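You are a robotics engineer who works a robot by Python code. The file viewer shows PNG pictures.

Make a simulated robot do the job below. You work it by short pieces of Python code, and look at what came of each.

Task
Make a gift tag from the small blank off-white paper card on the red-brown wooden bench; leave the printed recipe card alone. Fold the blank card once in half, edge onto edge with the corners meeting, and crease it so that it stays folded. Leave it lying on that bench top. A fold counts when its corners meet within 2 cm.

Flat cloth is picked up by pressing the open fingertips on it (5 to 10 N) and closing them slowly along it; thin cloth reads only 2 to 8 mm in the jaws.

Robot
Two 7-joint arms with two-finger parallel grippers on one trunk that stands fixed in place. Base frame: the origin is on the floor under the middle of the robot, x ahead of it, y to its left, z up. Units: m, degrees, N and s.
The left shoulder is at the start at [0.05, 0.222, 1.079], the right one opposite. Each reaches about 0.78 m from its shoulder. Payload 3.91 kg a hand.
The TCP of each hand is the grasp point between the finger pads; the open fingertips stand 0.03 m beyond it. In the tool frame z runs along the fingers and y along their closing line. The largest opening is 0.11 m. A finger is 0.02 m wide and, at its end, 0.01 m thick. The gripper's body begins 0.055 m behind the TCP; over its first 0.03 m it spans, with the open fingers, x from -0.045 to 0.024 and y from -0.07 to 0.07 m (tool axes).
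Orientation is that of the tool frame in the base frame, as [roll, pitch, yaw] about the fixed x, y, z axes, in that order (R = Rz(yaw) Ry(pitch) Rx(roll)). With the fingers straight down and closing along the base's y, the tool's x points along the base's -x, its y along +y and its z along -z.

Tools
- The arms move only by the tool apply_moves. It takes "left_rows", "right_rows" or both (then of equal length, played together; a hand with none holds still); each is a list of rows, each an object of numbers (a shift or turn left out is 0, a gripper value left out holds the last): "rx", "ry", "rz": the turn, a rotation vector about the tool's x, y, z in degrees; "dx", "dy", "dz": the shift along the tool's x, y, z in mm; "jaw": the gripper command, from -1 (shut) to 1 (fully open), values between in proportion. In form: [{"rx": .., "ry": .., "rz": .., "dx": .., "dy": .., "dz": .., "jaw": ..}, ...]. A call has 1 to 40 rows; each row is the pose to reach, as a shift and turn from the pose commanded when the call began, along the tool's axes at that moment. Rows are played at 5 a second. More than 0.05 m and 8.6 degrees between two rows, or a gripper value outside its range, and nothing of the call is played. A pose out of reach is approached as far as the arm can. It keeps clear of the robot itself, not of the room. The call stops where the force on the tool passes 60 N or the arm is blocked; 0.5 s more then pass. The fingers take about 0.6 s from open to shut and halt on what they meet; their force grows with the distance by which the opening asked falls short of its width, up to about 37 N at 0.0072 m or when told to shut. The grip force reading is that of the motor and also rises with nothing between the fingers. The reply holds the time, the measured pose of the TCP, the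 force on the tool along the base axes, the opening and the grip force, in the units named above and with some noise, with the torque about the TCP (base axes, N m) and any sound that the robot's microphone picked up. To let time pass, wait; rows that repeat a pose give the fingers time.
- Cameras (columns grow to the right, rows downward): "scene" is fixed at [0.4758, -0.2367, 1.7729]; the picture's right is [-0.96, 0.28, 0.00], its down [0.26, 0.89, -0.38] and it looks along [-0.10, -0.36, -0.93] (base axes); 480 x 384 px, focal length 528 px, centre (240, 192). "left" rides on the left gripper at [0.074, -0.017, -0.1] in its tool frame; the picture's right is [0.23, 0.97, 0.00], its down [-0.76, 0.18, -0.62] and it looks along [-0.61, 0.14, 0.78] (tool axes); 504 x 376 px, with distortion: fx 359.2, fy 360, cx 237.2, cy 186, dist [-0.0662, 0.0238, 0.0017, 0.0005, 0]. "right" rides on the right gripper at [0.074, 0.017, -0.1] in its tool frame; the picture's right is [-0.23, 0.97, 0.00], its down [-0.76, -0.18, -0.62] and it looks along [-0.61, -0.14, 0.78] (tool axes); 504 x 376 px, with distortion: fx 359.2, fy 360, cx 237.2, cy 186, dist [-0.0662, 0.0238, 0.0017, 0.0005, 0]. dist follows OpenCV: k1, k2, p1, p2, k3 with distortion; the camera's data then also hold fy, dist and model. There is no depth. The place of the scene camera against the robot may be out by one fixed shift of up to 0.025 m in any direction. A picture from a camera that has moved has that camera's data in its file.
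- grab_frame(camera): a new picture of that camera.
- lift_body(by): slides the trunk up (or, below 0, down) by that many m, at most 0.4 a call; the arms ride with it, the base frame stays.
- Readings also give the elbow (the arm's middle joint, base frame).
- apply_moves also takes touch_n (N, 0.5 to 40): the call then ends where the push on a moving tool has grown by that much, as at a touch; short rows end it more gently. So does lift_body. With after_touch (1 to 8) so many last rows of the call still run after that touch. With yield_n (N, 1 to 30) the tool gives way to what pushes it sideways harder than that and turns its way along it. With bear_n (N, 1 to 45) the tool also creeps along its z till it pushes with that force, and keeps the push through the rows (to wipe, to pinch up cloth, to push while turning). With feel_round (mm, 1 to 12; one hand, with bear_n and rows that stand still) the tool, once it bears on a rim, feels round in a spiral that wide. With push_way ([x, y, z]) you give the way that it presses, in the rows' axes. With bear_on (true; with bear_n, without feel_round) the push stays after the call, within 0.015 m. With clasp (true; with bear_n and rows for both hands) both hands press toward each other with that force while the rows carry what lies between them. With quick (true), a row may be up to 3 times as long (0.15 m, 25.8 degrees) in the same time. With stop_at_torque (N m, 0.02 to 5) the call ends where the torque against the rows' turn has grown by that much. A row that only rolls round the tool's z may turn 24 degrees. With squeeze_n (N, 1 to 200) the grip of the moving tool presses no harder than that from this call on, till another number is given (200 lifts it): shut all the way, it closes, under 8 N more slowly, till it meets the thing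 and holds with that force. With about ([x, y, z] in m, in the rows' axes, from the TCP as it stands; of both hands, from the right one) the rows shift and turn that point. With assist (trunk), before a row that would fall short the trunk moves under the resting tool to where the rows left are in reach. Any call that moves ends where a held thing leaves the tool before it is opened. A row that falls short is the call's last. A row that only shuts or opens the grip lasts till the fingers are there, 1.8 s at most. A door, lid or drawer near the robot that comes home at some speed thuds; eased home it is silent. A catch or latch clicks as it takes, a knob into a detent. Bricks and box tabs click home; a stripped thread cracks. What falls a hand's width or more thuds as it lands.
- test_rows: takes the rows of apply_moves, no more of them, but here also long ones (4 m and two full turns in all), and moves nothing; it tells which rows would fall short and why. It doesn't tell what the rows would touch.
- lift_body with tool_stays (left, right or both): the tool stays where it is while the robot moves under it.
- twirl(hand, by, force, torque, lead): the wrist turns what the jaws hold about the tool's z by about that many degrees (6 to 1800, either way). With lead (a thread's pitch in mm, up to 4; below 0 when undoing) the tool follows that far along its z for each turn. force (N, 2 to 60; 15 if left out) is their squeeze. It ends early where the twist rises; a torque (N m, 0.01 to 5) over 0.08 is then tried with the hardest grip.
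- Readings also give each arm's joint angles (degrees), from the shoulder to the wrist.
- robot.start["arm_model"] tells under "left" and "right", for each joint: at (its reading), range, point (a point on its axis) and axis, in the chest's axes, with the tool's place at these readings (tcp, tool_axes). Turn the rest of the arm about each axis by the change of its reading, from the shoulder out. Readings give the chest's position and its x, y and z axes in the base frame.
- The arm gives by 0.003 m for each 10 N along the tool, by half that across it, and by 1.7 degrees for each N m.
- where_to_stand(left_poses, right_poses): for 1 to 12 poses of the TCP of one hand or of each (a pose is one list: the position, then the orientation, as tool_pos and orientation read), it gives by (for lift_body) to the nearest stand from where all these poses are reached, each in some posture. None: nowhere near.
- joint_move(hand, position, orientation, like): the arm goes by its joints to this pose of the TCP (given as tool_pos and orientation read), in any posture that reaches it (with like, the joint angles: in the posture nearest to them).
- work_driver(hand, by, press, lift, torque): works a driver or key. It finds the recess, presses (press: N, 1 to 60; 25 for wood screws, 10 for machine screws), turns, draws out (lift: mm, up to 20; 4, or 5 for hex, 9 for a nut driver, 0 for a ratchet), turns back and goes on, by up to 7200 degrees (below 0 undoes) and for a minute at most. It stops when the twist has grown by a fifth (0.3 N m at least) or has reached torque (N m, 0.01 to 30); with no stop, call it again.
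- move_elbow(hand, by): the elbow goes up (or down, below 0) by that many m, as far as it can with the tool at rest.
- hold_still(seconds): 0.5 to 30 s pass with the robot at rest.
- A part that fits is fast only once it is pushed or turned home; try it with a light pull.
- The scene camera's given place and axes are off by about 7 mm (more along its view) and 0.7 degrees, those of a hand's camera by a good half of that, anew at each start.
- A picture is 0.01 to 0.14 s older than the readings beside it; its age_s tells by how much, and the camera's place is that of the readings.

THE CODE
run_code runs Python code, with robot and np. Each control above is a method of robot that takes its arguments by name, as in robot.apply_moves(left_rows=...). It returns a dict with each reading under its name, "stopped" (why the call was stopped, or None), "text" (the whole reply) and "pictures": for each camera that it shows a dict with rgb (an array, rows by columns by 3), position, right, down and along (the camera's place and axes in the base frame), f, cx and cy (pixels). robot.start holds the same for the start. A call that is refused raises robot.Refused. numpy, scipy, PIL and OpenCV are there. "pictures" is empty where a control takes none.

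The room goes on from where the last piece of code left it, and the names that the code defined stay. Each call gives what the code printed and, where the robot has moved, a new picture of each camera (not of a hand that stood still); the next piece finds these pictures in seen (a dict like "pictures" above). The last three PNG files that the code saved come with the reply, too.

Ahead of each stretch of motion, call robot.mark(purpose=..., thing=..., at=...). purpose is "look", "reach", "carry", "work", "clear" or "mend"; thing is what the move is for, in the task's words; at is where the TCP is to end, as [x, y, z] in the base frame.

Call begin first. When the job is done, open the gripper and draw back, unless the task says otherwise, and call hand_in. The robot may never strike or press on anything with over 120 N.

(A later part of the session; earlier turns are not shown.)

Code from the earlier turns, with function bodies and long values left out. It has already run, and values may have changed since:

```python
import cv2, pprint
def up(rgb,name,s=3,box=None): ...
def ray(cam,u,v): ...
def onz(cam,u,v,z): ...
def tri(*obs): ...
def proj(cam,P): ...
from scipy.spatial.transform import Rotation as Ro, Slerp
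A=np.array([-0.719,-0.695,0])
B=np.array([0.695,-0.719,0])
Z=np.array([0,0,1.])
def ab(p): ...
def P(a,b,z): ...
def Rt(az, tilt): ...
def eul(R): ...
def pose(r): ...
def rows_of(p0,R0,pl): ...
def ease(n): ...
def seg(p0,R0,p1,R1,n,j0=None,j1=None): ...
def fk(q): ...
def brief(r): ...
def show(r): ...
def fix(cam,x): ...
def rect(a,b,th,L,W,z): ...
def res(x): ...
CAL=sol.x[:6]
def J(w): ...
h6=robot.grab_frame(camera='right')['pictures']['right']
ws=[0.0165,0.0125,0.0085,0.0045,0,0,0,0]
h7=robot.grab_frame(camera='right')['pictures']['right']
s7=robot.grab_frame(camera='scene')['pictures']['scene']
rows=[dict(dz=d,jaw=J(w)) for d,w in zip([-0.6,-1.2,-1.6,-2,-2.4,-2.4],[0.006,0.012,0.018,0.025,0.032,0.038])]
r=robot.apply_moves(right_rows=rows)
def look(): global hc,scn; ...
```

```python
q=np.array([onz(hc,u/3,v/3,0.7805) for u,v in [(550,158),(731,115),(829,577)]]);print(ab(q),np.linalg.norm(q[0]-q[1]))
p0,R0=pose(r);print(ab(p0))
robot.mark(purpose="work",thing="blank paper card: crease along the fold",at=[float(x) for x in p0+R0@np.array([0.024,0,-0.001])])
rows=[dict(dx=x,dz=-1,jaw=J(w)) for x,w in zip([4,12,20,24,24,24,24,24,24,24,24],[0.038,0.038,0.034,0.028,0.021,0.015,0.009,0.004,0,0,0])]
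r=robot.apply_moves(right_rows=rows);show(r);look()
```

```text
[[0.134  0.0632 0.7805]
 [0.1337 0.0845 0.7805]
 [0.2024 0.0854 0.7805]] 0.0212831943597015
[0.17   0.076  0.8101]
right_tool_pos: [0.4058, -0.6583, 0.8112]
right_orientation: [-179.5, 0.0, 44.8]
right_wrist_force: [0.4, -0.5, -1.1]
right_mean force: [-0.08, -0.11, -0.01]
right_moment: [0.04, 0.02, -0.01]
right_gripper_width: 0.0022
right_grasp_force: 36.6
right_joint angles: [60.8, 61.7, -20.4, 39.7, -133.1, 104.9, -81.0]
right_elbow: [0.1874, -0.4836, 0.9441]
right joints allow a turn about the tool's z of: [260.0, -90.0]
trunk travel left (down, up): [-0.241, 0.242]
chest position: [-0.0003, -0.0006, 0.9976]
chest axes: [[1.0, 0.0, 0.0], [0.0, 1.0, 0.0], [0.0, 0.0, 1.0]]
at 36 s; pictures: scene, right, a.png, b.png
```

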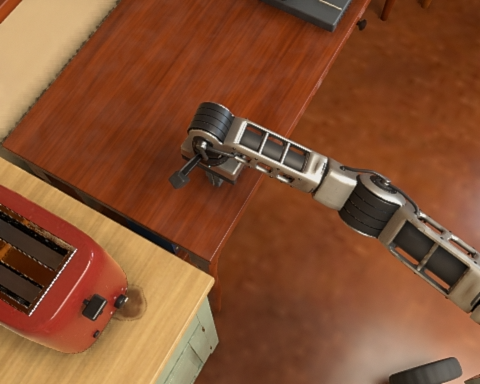

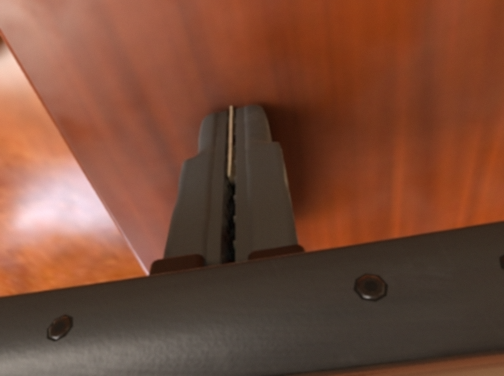

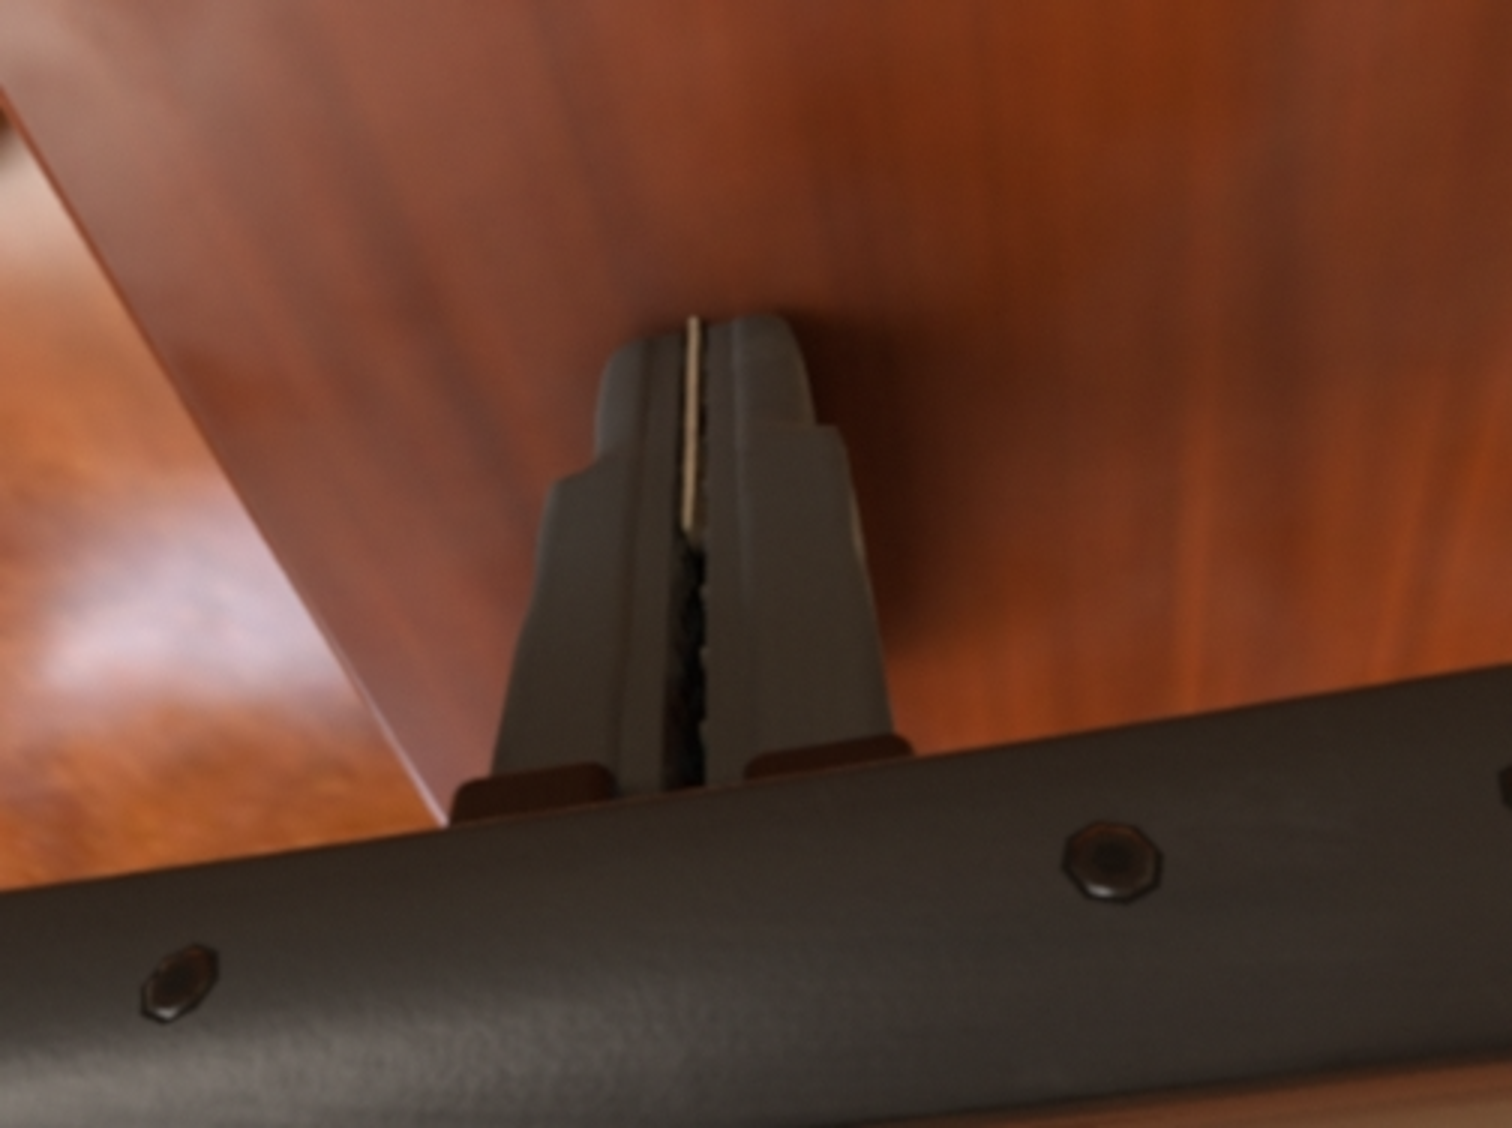

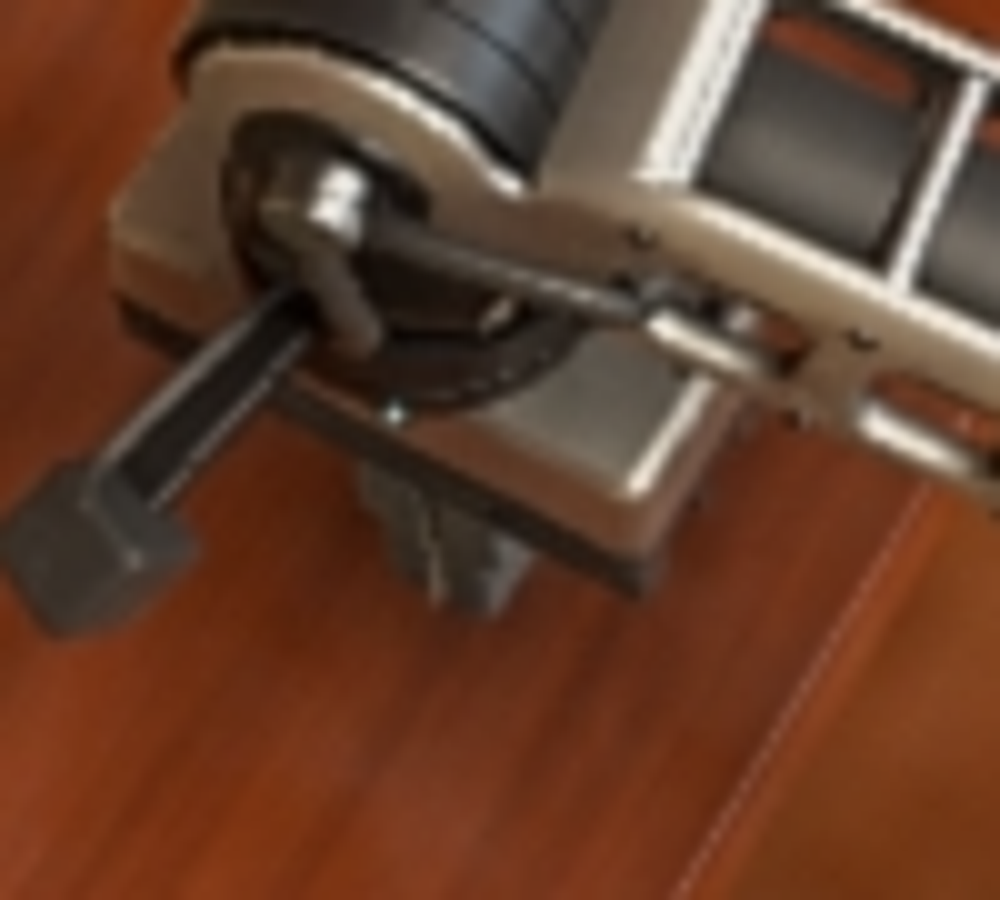

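```python
p0,R0=pose(r)
robot.mark(purpose="work",thing="blank paper card: crease along the fold",at=[float(x) for x in p0+R0@np.array([-0.046,0,0])])
rows=[dict(dx=x,jaw=J(w)) for x,w in zip([0,0,0,0,-4,-14,-28,-40,-46],[0.008,0.016,0.025,0.034,0.034,0.034,0.034,0.034,0.034])]
r=robot.apply_moves(right_rows=rows);show(r);look()
```

```text
right_tool_pos: [0.3732, -0.6901, 0.8122]
right_orientation: [-179.4, 0.0, 44.8]
right_wrist_force: [0.4, -0.6, -1.1]
right_moment: [-0.01, -0.01, 0.0]
right_gripper_width: 0.0342
right_grasp_force: 0.1
right_joint angles: [61.5, 65.2, -20.9, 35.0, -132.6, 103.1, -87.1]
right_elbow: [0.174, -0.487, 0.9508]
right joints allow a turn about the tool's z of: [260.0, -80.0]
trunk travel left (down, up): [-0.241, 0.242]
chest position: [-0.0003, -0.0006, 0.9976]
chest axes: [[1.0, 0.0, 0.0], [0.0, 1.0, 0.0], [0.0, 0.0, 1.0]]
at 39 s; pictures: scene, right, a.png, b.png
```

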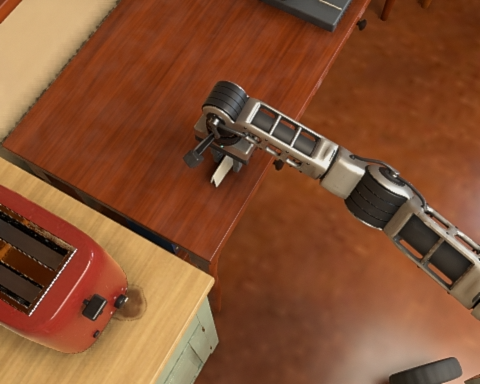

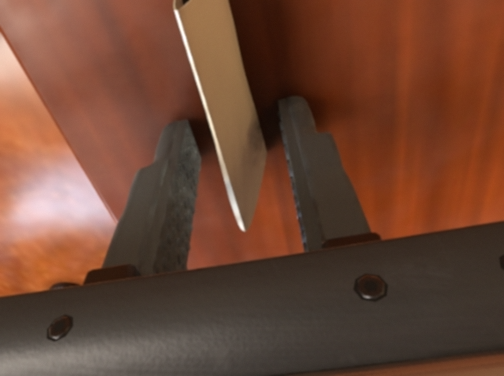

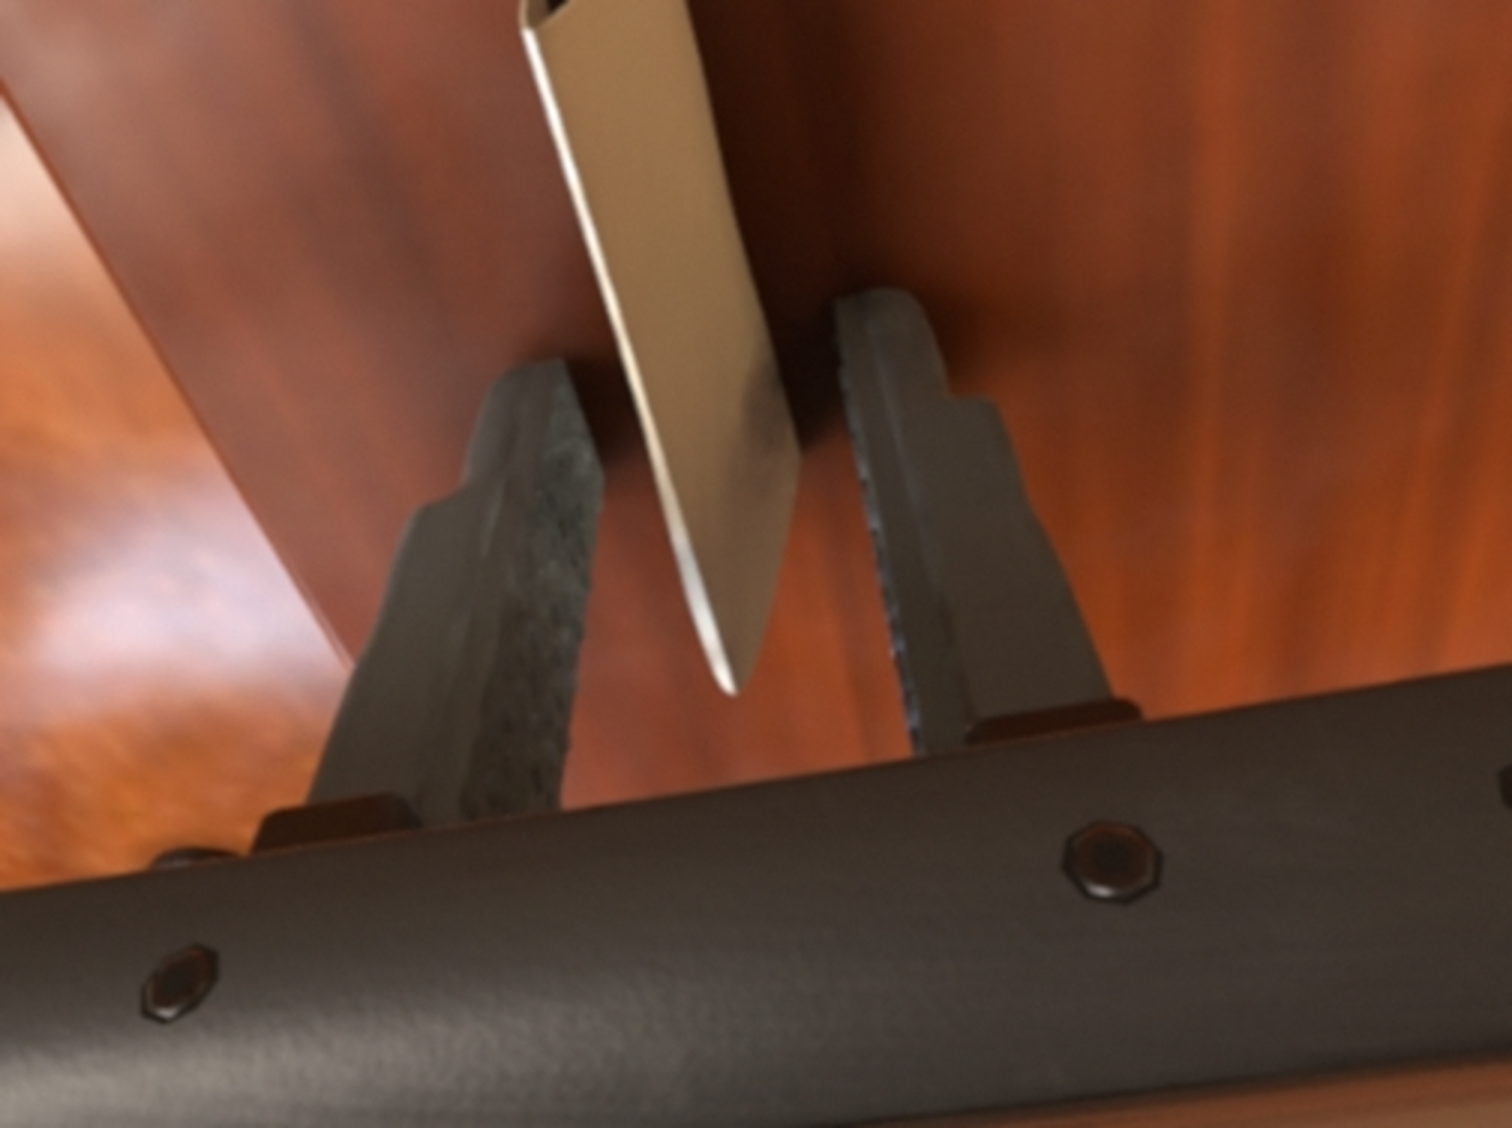

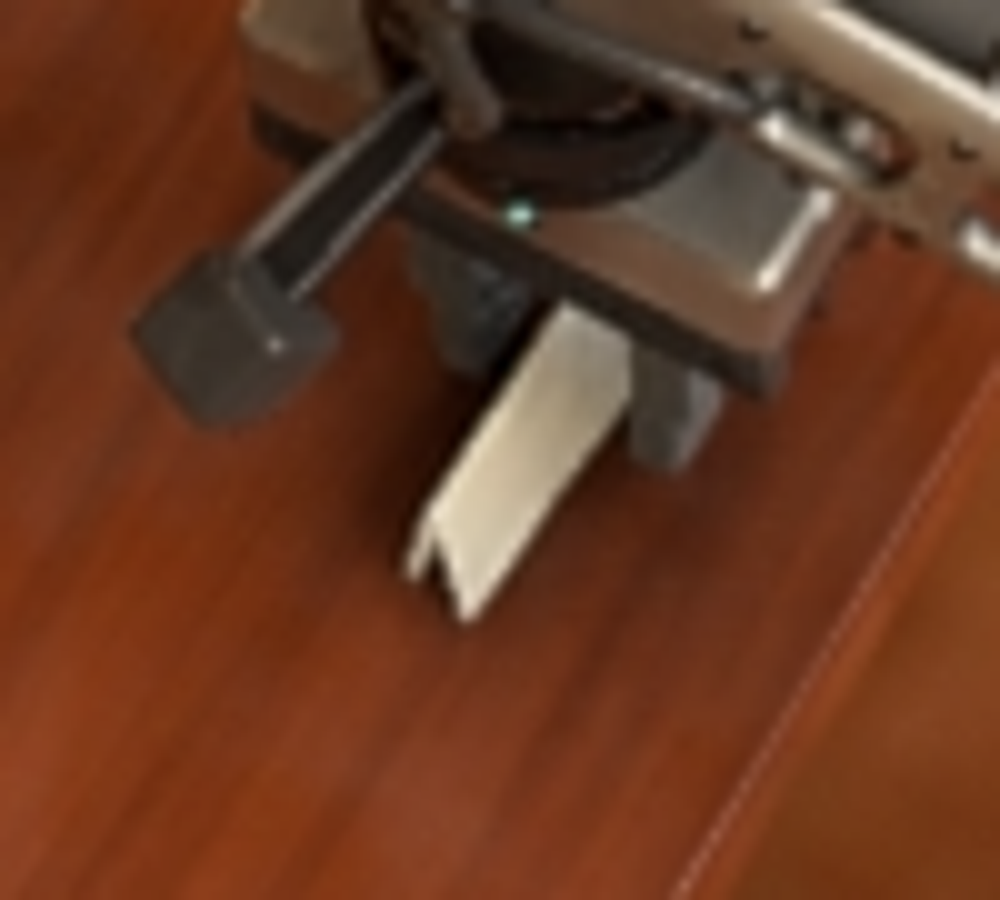

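```python
print(ab(np.array([onz(scn,170+u/10,125+v/10,0.7805) for u,v in [(408,585),(468,625)]])),ab(onz(hc,801/3,456/3,0.7805)),ab(onz(hc,733/3,695/3,0.8235)))
p0,R0=pose(r);print(ab(p0))
robot.mark(purpose="work",thing="blank paper card: crease along the fold",at=[float(x) for x in p0+R0@np.array([0,0,-0.018])])
rows=[dict(dz=-z,jaw=J(w)) for z,w in zip([4,11,16,18,18,18,18,18,18],[0.030,0.024,0.018,0.013,0.008,0.004,0,0,0])]
r=robot.apply_moves(right_rows=rows);show(r);look()
```

```text
[[0.1388 0.0831 0.7805]
 [0.1373 0.068  0.7805]] [0.2021 0.0848 0.7805] [0.2029 0.0746 0.8235]
[0.1914 0.0752 0.8122]
right_tool_pos: [0.3741, -0.6908, 0.8294]
right_orientation: [-179.6, 0.0, 44.7]
right_wrist_force: [0.6, -0.2, 0.7]
right_mean force: [0.08, -0.1, 0.06]
right_moment: [-0.01, -0.01, 0.02]
right_gripper_width: 0.0022
right_grasp_force: 20.3
right_joint angles: [65.5, 65.3, -22.3, 34.4, -134.1, 105.0, -87.7]
right_elbow: [0.1764, -0.4896, 0.9617]
right joints allow a turn about the tool's z of: [260.0, -80.0]
trunk travel left (down, up): [-0.241, 0.242]
chest position: [-0.0003, -0.0006, 0.9976]
chest axes: [[1.0, 0.0, 0.0], [0.0, 1.0, 0.0], [0.0, 0.0, 1.0]]
at 46 s; pictures: scene, right, a.png, b.png
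```

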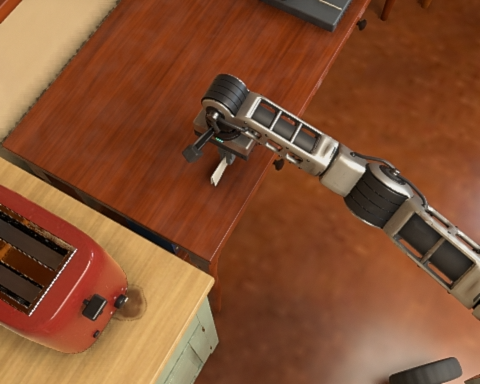

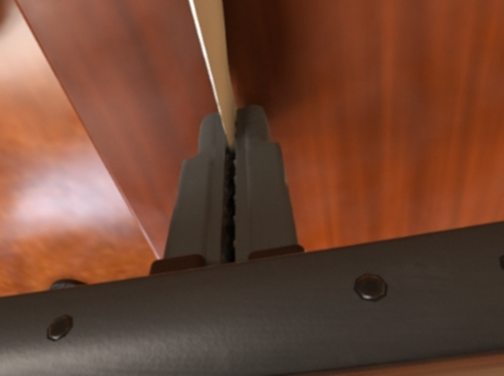

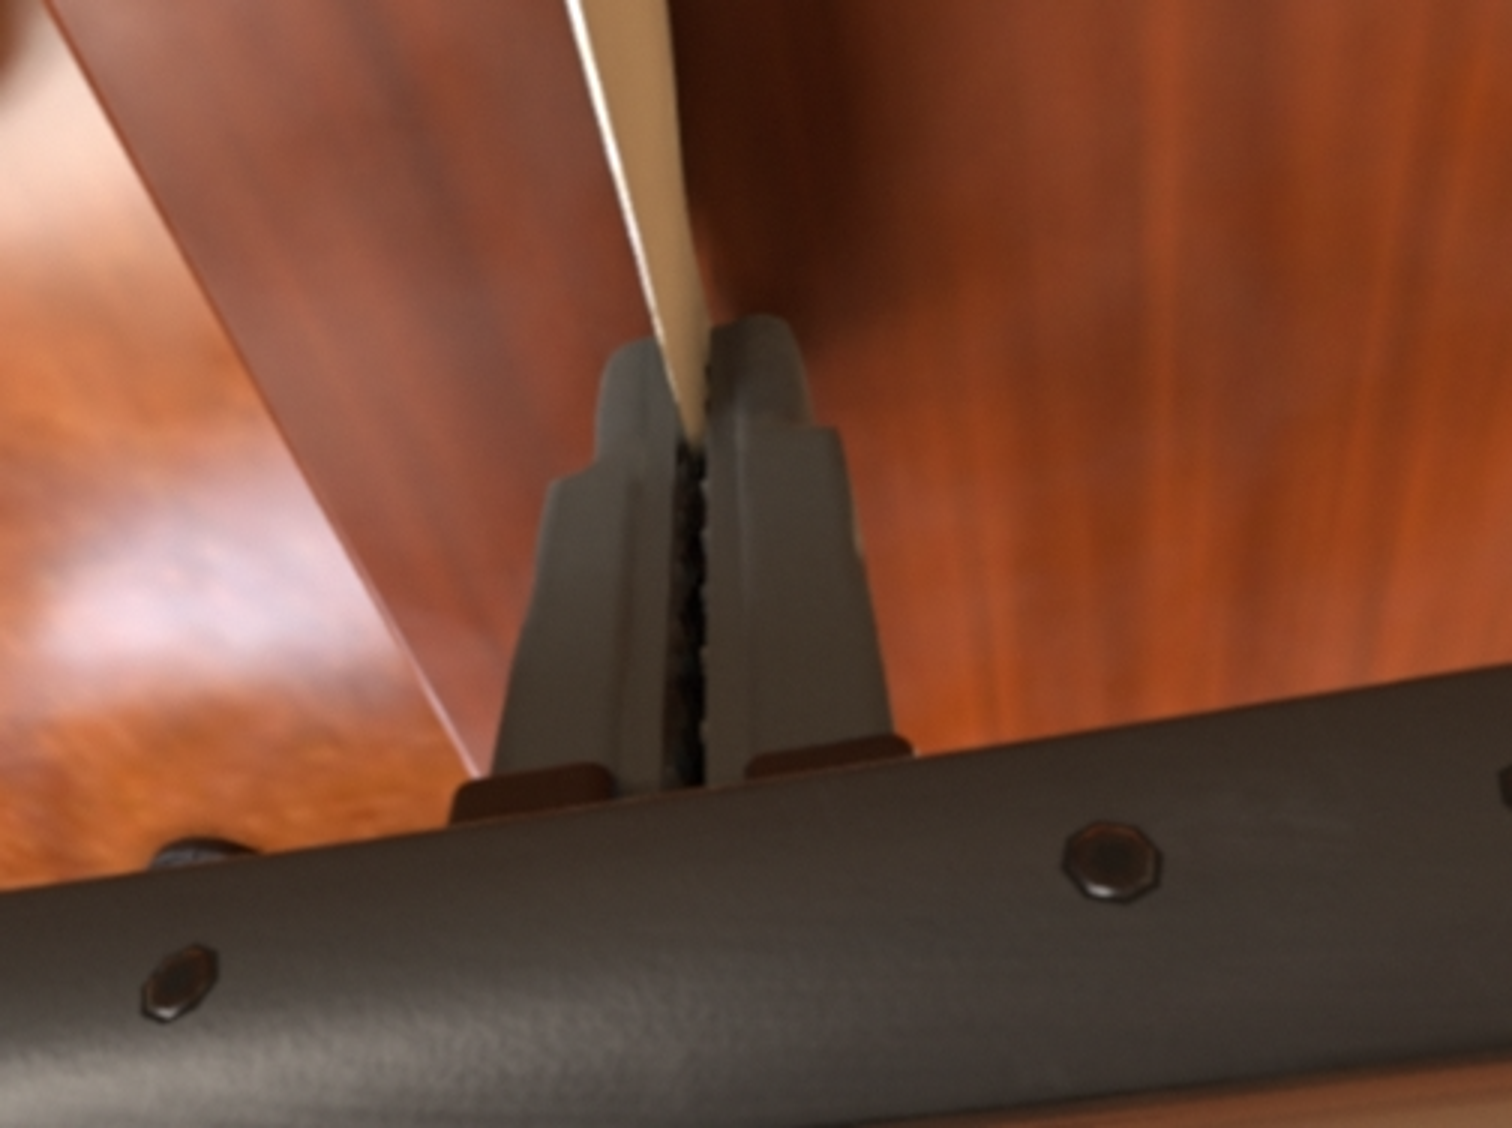

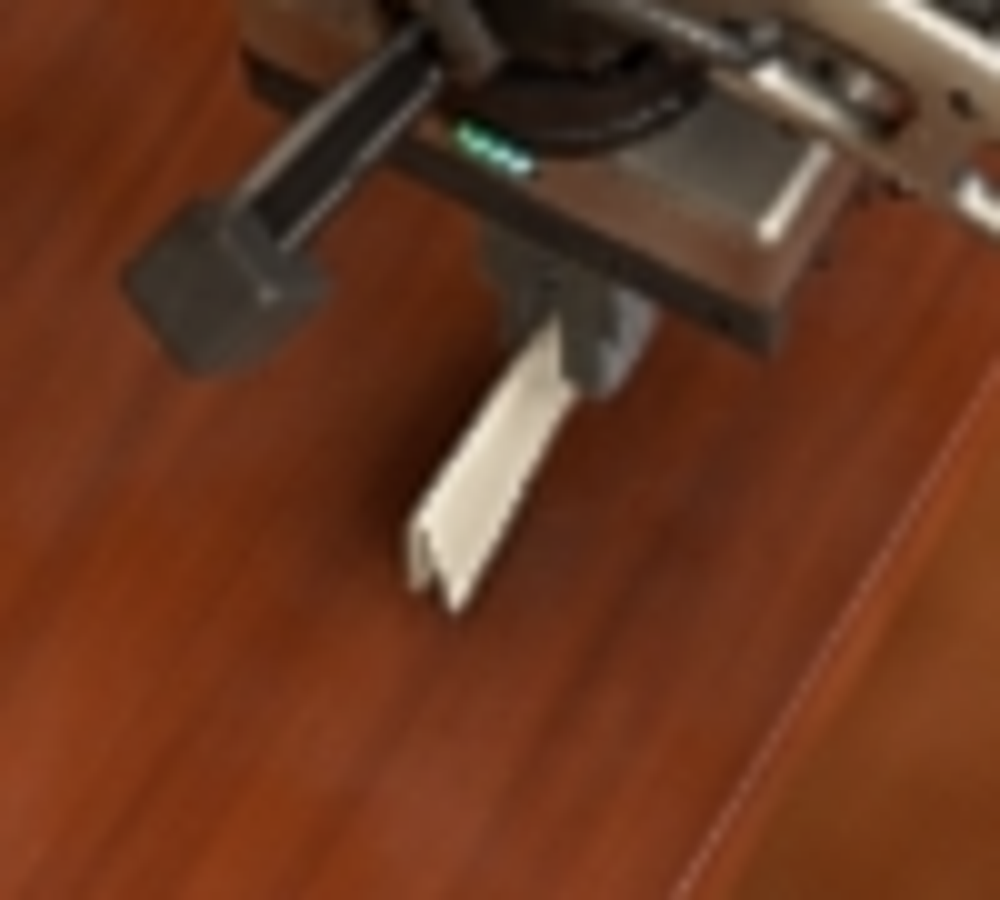

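```python
p0,R0=pose(r)
e=np.array([0,0,0.0494]);c0=p0+R0@e;c1=P(0.191,0.125,0.7845)
sl=Slerp([0,1],Ro.from_matrix([R0,Rt(-45,46)]))
pl=[]
for s in ease(14):
    R=sl(min(s,1)).as_matrix();pl.append((c0+(c1-c0)*s+0.007*np.sin(np.pi*min(s,1))**0.6*Z-R@e,R))
rows=rows_of(p0,R0,pl)
t=robot.test_rows(right_rows=rows)['text'];print(t)
if 'every row' in t:
    robot.mark(purpose="carry",thing="folded card: lay it on the bench top",at=[float(x) for x in pl[-1][0]])
    r=robot.apply_moves(right_rows=rows);show(r);look()
```

```text
every row is in reach
right_tool_pos: [0.3821, -0.6998, 0.8193]
right_orientation: [134.1, 0.2, 45.3]
right_wrist_force: [0.3, -0.3, -0.4]
right_moment: [0.03, 0.02, -0.02]
right_gripper_width: 0.0022
right_grasp_force: 20.3
right_joint angles: [-13.8, 61.5, 38.6, 87.3, -138.9, 66.6, -65.5]
right_elbow: [0.0336, -0.4899, 0.8695]
right joints allow a turn about the tool's z of: [260.0, -120.0]
trunk travel left (down, up): [-0.241, 0.242]
chest position: [-0.0003, -0.0007, 0.9981]
chest axes: [[1.0, 0.0, 0.0], [0.0, 1.0, 0.0001], [0.0, -0.0001, 1.0]]
at 50 s; pictures: scene, right, a.png, b.png
```

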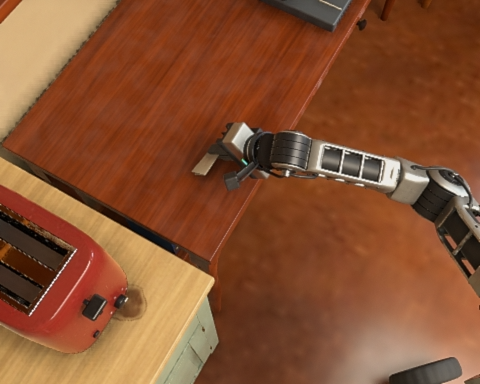

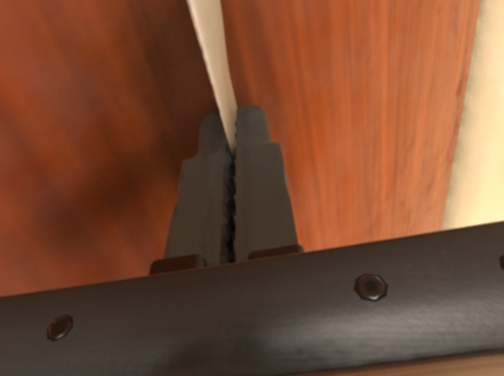

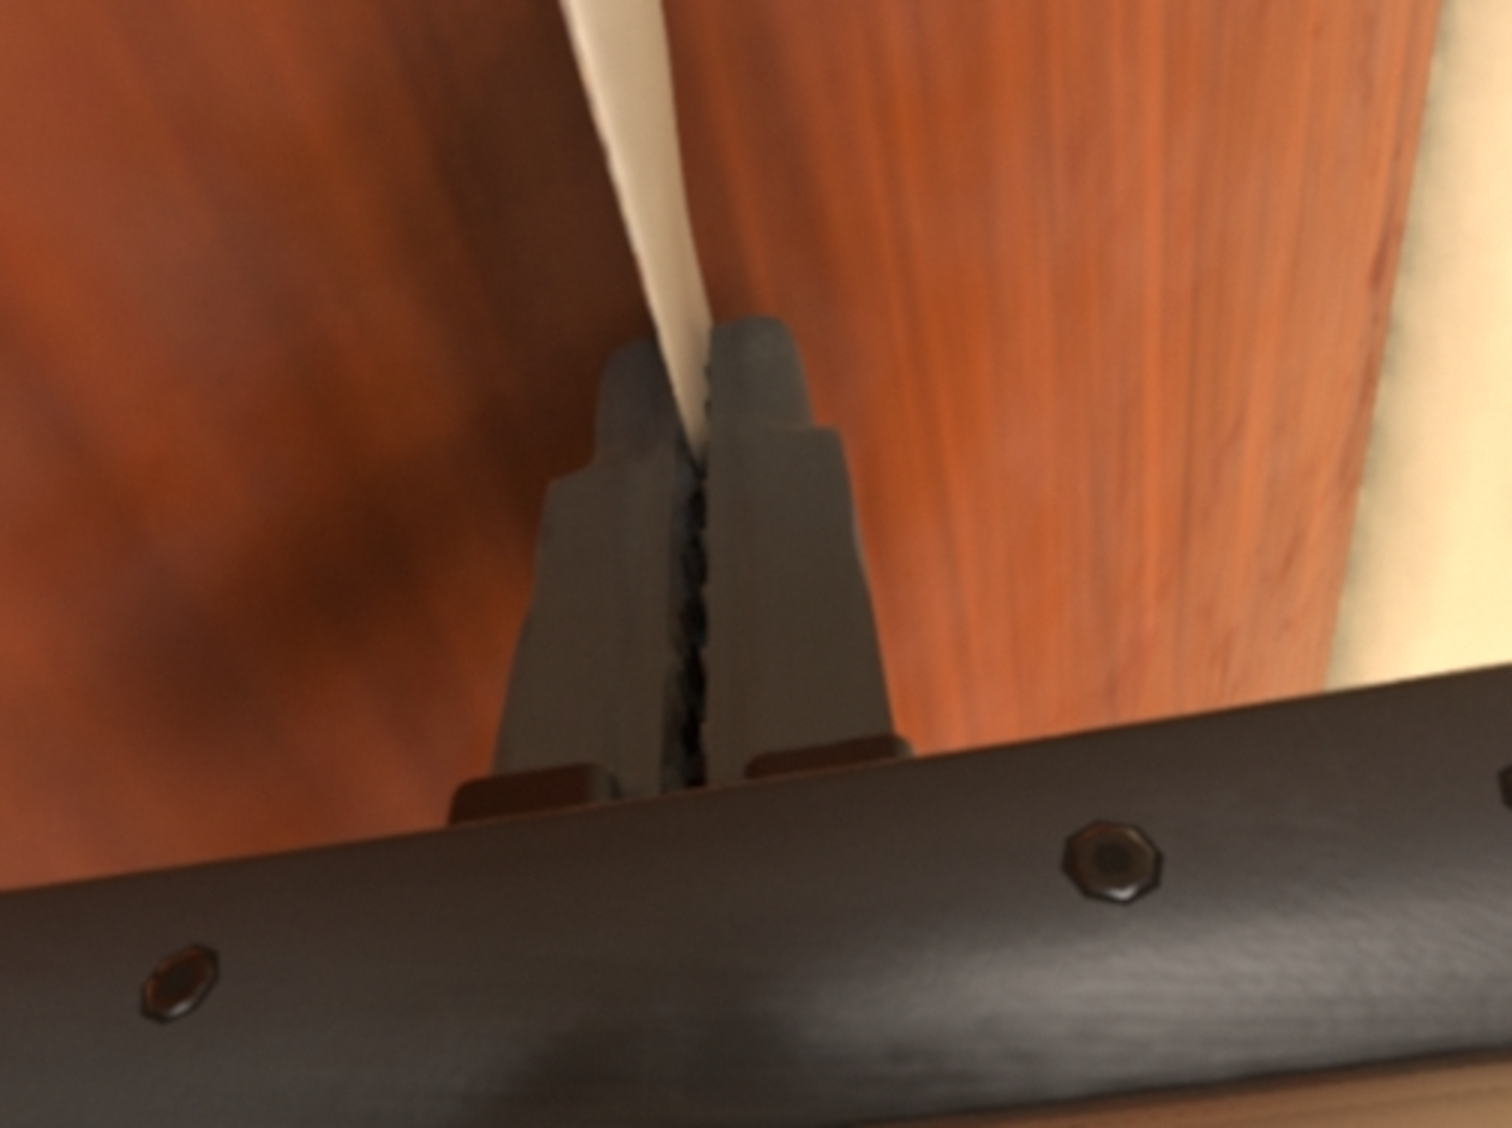

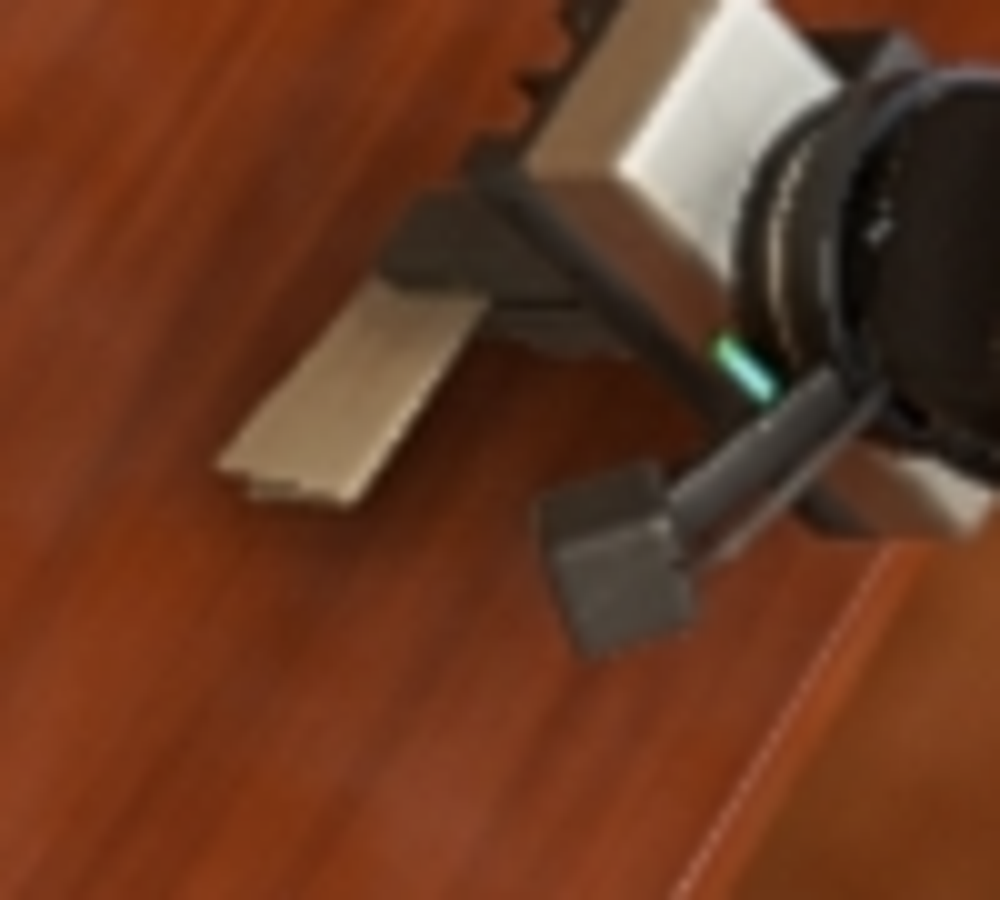

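```python
p0,R0=pose(r)
way=[(0,0,0,0.009),(0,-0.001,0,0.016),(0,-0.004,0,0.021),(0,-0.010,0,0.021),(0,-0.017,0,0.021),(0,-0.024,0,0.021),(0,-0.031,0,0.021),(0,-0.037,0.001,0.021),(-0.002,-0.042,0.004,0.021),(-0.008,-0.045,0.010,0.021),(-0.016,-0.046,0.017,0.021),(-0.023,-0.046,0.023,0.021),(-0.026,-0.046,0.025,0.021)]
pl=[(p0+a*A+b*B+z*Z,R0,J(w)) for a,b,z,w in way]
robot.mark(purpose="clear",thing="folded card",at=[float(x) for x in pl[-1][0]])
r=robot.apply_moves(right_rows=rows_of(p0,R0,pl));show(r);look()
```

```text
right_tool_pos: [0.3682, -0.649, 0.8442]
right_orientation: [134.1, 0.3, 45.3]
right_wrist_force: [-0.3, -0.8, -0.1]
right_moment: [0.0, 0.0, 0.02]
right_gripper_width: 0.021
right_grasp_force: 0.0
right_joint angles: [-18.5, 58.5, 44.4, 102.1, -141.4, 76.3, -59.5]
right_elbow: [0.0195, -0.4859, 0.8601]
right joints allow a turn about the tool's z of: [260.0, -130.0]
trunk travel left (down, up): [-0.241, 0.242]
chest position: [-0.0003, -0.0006, 0.9981]
chest axes: [[1.0, 0.0, 0.0], [0.0, 1.0, -0.0001], [0.0, 0.0001, 1.0]]
at 53 s; pictures: scene, right, a.png, b.png
```

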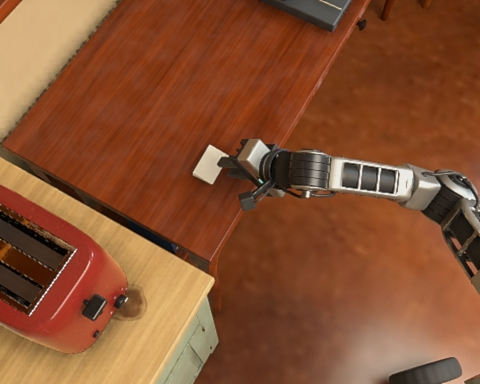

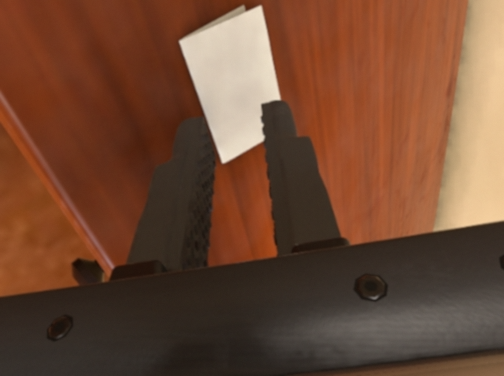

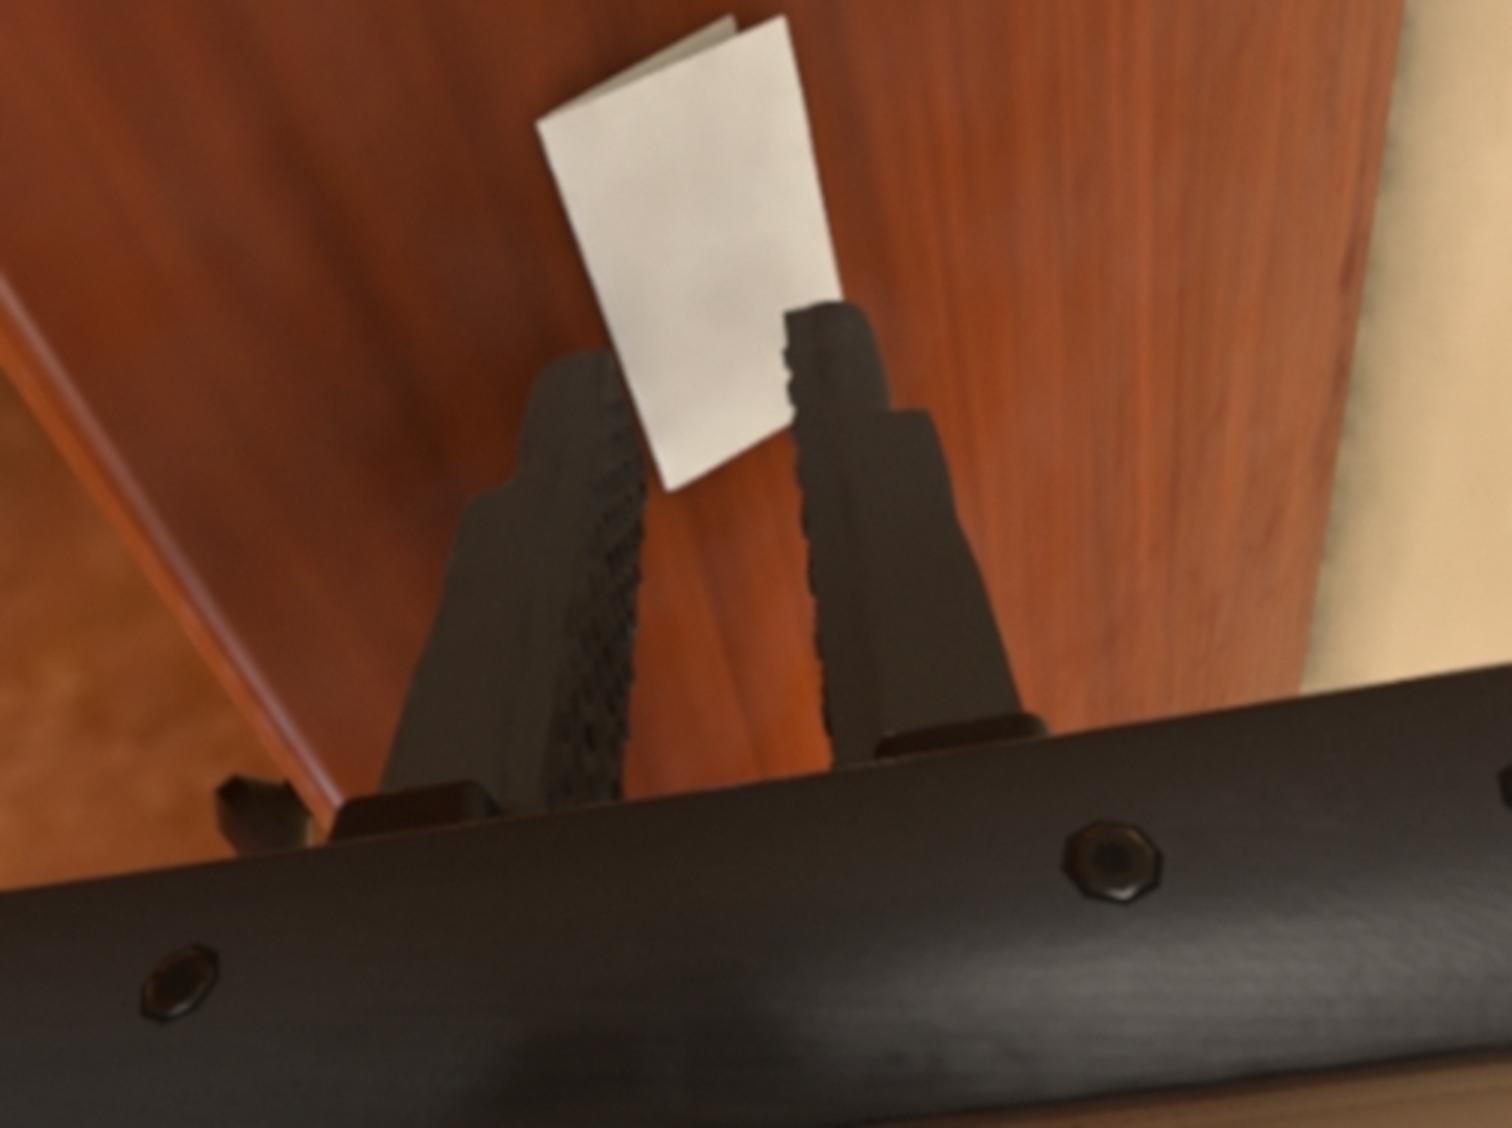

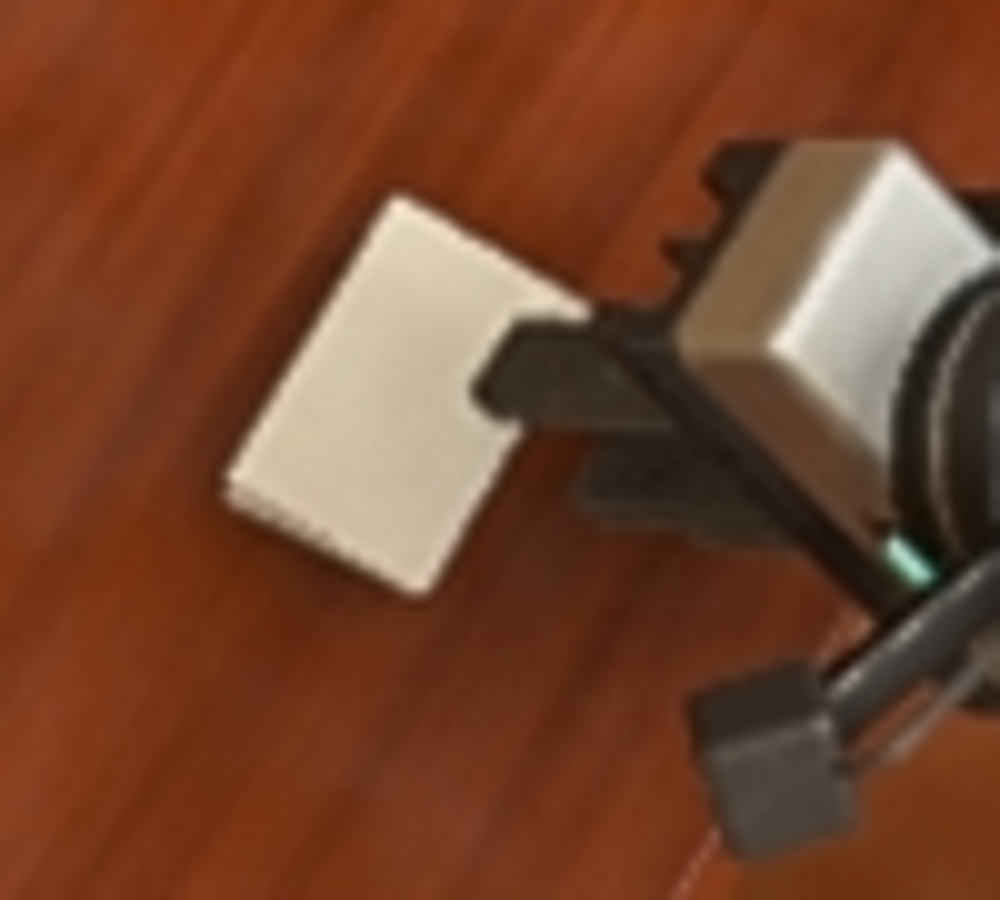

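```python
h8=hc
k0=onz(hc,537/3,123/3,0.782);k1=onz(hc,668/3,492/3,0.782);lo=onz(hc,733/3,14/3,0.781)
print(ab(np.array([k0,k1,lo])),np.linalg.norm(k1-k0),np.linalg.norm(lo-k0))
n=(k1-k0)/np.linalg.norm(k1-k0);print('lower corner along crease',(lo-k0)@n)
for z in np.arange(0.784,0.802,0.002):
    u=onz(hc,783/3,15/3,z);v=onz(hc,842/3,298/3,z)
    print(round(z,3),'len',round(np.linalg.norm(u-k0),4),'along',round((u-k0)@n,4),'gap',round(np.linalg.norm(u-lo),4),'| far edge pt len',round(np.linalg.norm(np.cross(v-k0,n)),4),round((v-k0)@n,4))
o,d=ray(hc,793/3,424/3);w=o+d*((k1-o)@n)/(d@n);print('far side',ab(w),np.degrees(np.arcsin((w-k1)[2]/np.linalg.norm(w-k1))))
up(hc['rgb'],'a.png',7,(160,0,310,175))
```

```text
[[0.1335 0.0777 0.782 ]
 [0.2036 0.0823 0.782 ]
 [0.131  0.1223 0.781 ]] 0.07023894925324323 0.04469405777899951
lower corner along crease 0.0005171701881177829
0.784 len 0.0534 along 0.0038 gap 0.0096 | far edge pt len 0.0536 0.059
0.786 len 0.0514 along 0.003 gap 0.0085 | far edge pt len 0.0517 0.0574
0.788 len 0.0494 along 0.0023 gap 0.0084 | far edge pt len 0.0498 0.0559
0.79 len 0.0476 along 0.0016 gap 0.0093 | far edge pt len 0.048 0.0544
0.792 len 0.0459 along 0.0009 gap 0.011 | far edge pt len 0.0463 0.0529
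0.794 len 0.0444 along 0.0002 gap 0.0132 | far edge pt len 0.0447 0.0513
0.796 len 0.043 along -0.0006 gap 0.0156 | far edge pt len 0.0433 0.0498
0.798 len 0.0417 along -0.0013 gap 0.0182 | far edge pt len 0.042 0.0483
0.8 len 0.0407 along -0.002 gap 0.0209 | far edge pt len 0.0409 0.0467
0.802 len 0.0398 along -0.0027 gap 0.0236 | far edge pt len 0.04 0.0452
far side [0.2018 0.1089 0.7905] 17.65129272000526
at 53 s; pictures: a.png
```

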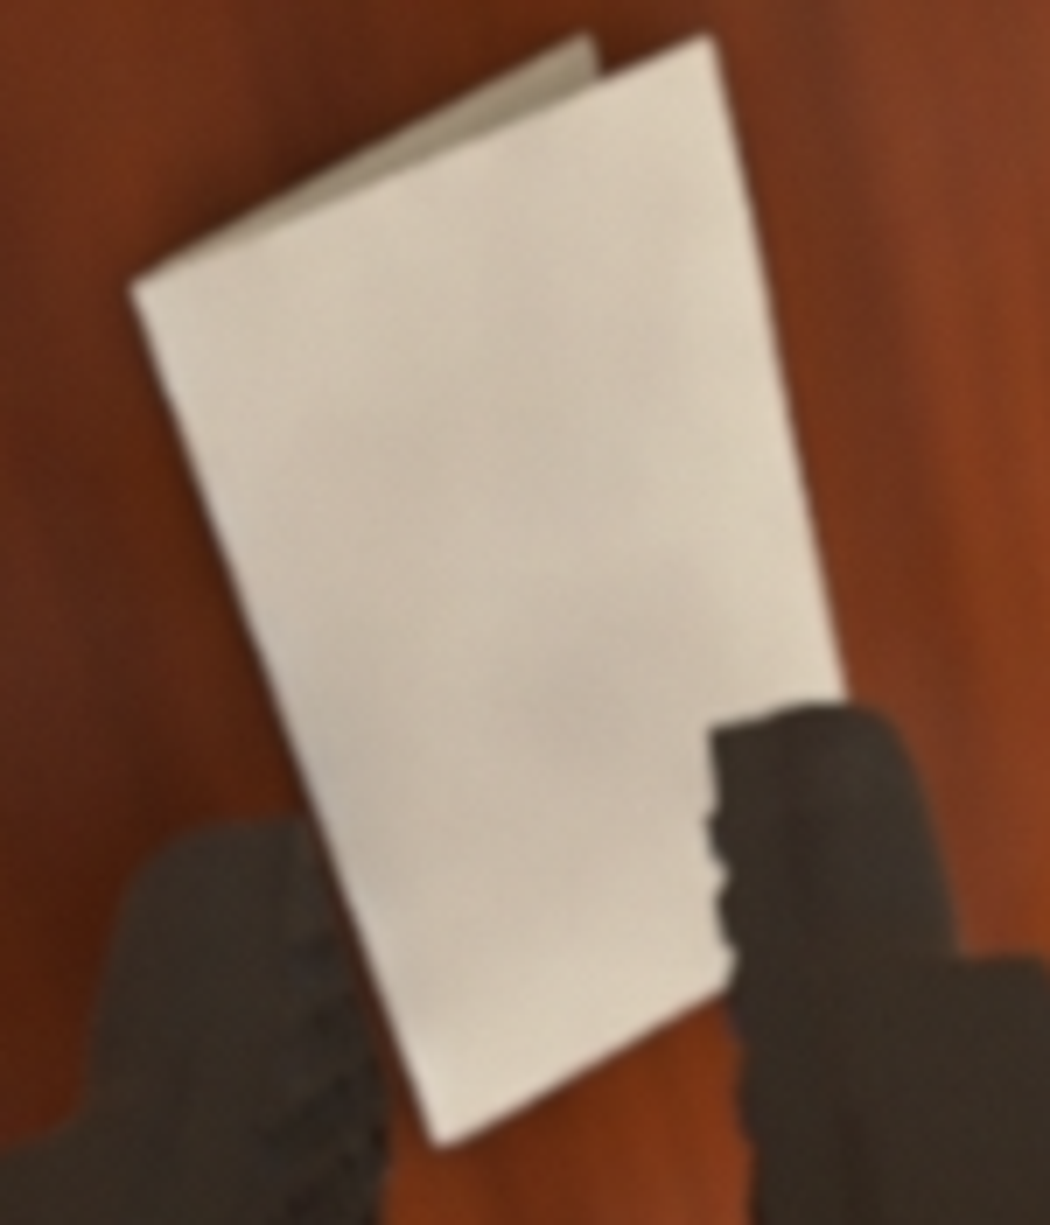

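```python
r=robot.hold_still(seconds=6);look()
def corner(cam,u,v):
    g=cv2.cvtColor(np.asarray(cam['rgb']).astype(np.uint8),cv2.COLOR_RGB2GRAY)
    return cv2.cornerSubPix(g,np.array([[[u,v]]],np.float32),(4,4),(-1,-1),(3,40,0.01))[0,0]
for c in (h8,hc):
    im=np.asarray(c['rgb']).astype(float)[...,2]
    print([corner(c,*x) for x in [(261,5),(244,5),(179,41)]],[(im[v,150:300]>110).sum() for v in (20,50,70,90)])
```

```text
[array([260.6858,   4.5838], dtype=float32), array([243.6189,   4.3747], dtype=float32), array([178.2263,  40.5697], dtype=float32)] [np.int64(48), np.int64(89), np.int64(86), np.int64(83)]
[array([260.3228,   4.4893], dtype=float32), array([243.4749,   4.2224], dtype=float32), array([177.8249,  40.4836], dtype=float32)] [np.int64(50), np.int64(90), np.int64(87), np.int64(83)]
at 59 s; pictures: scene, a.png, b.png
```

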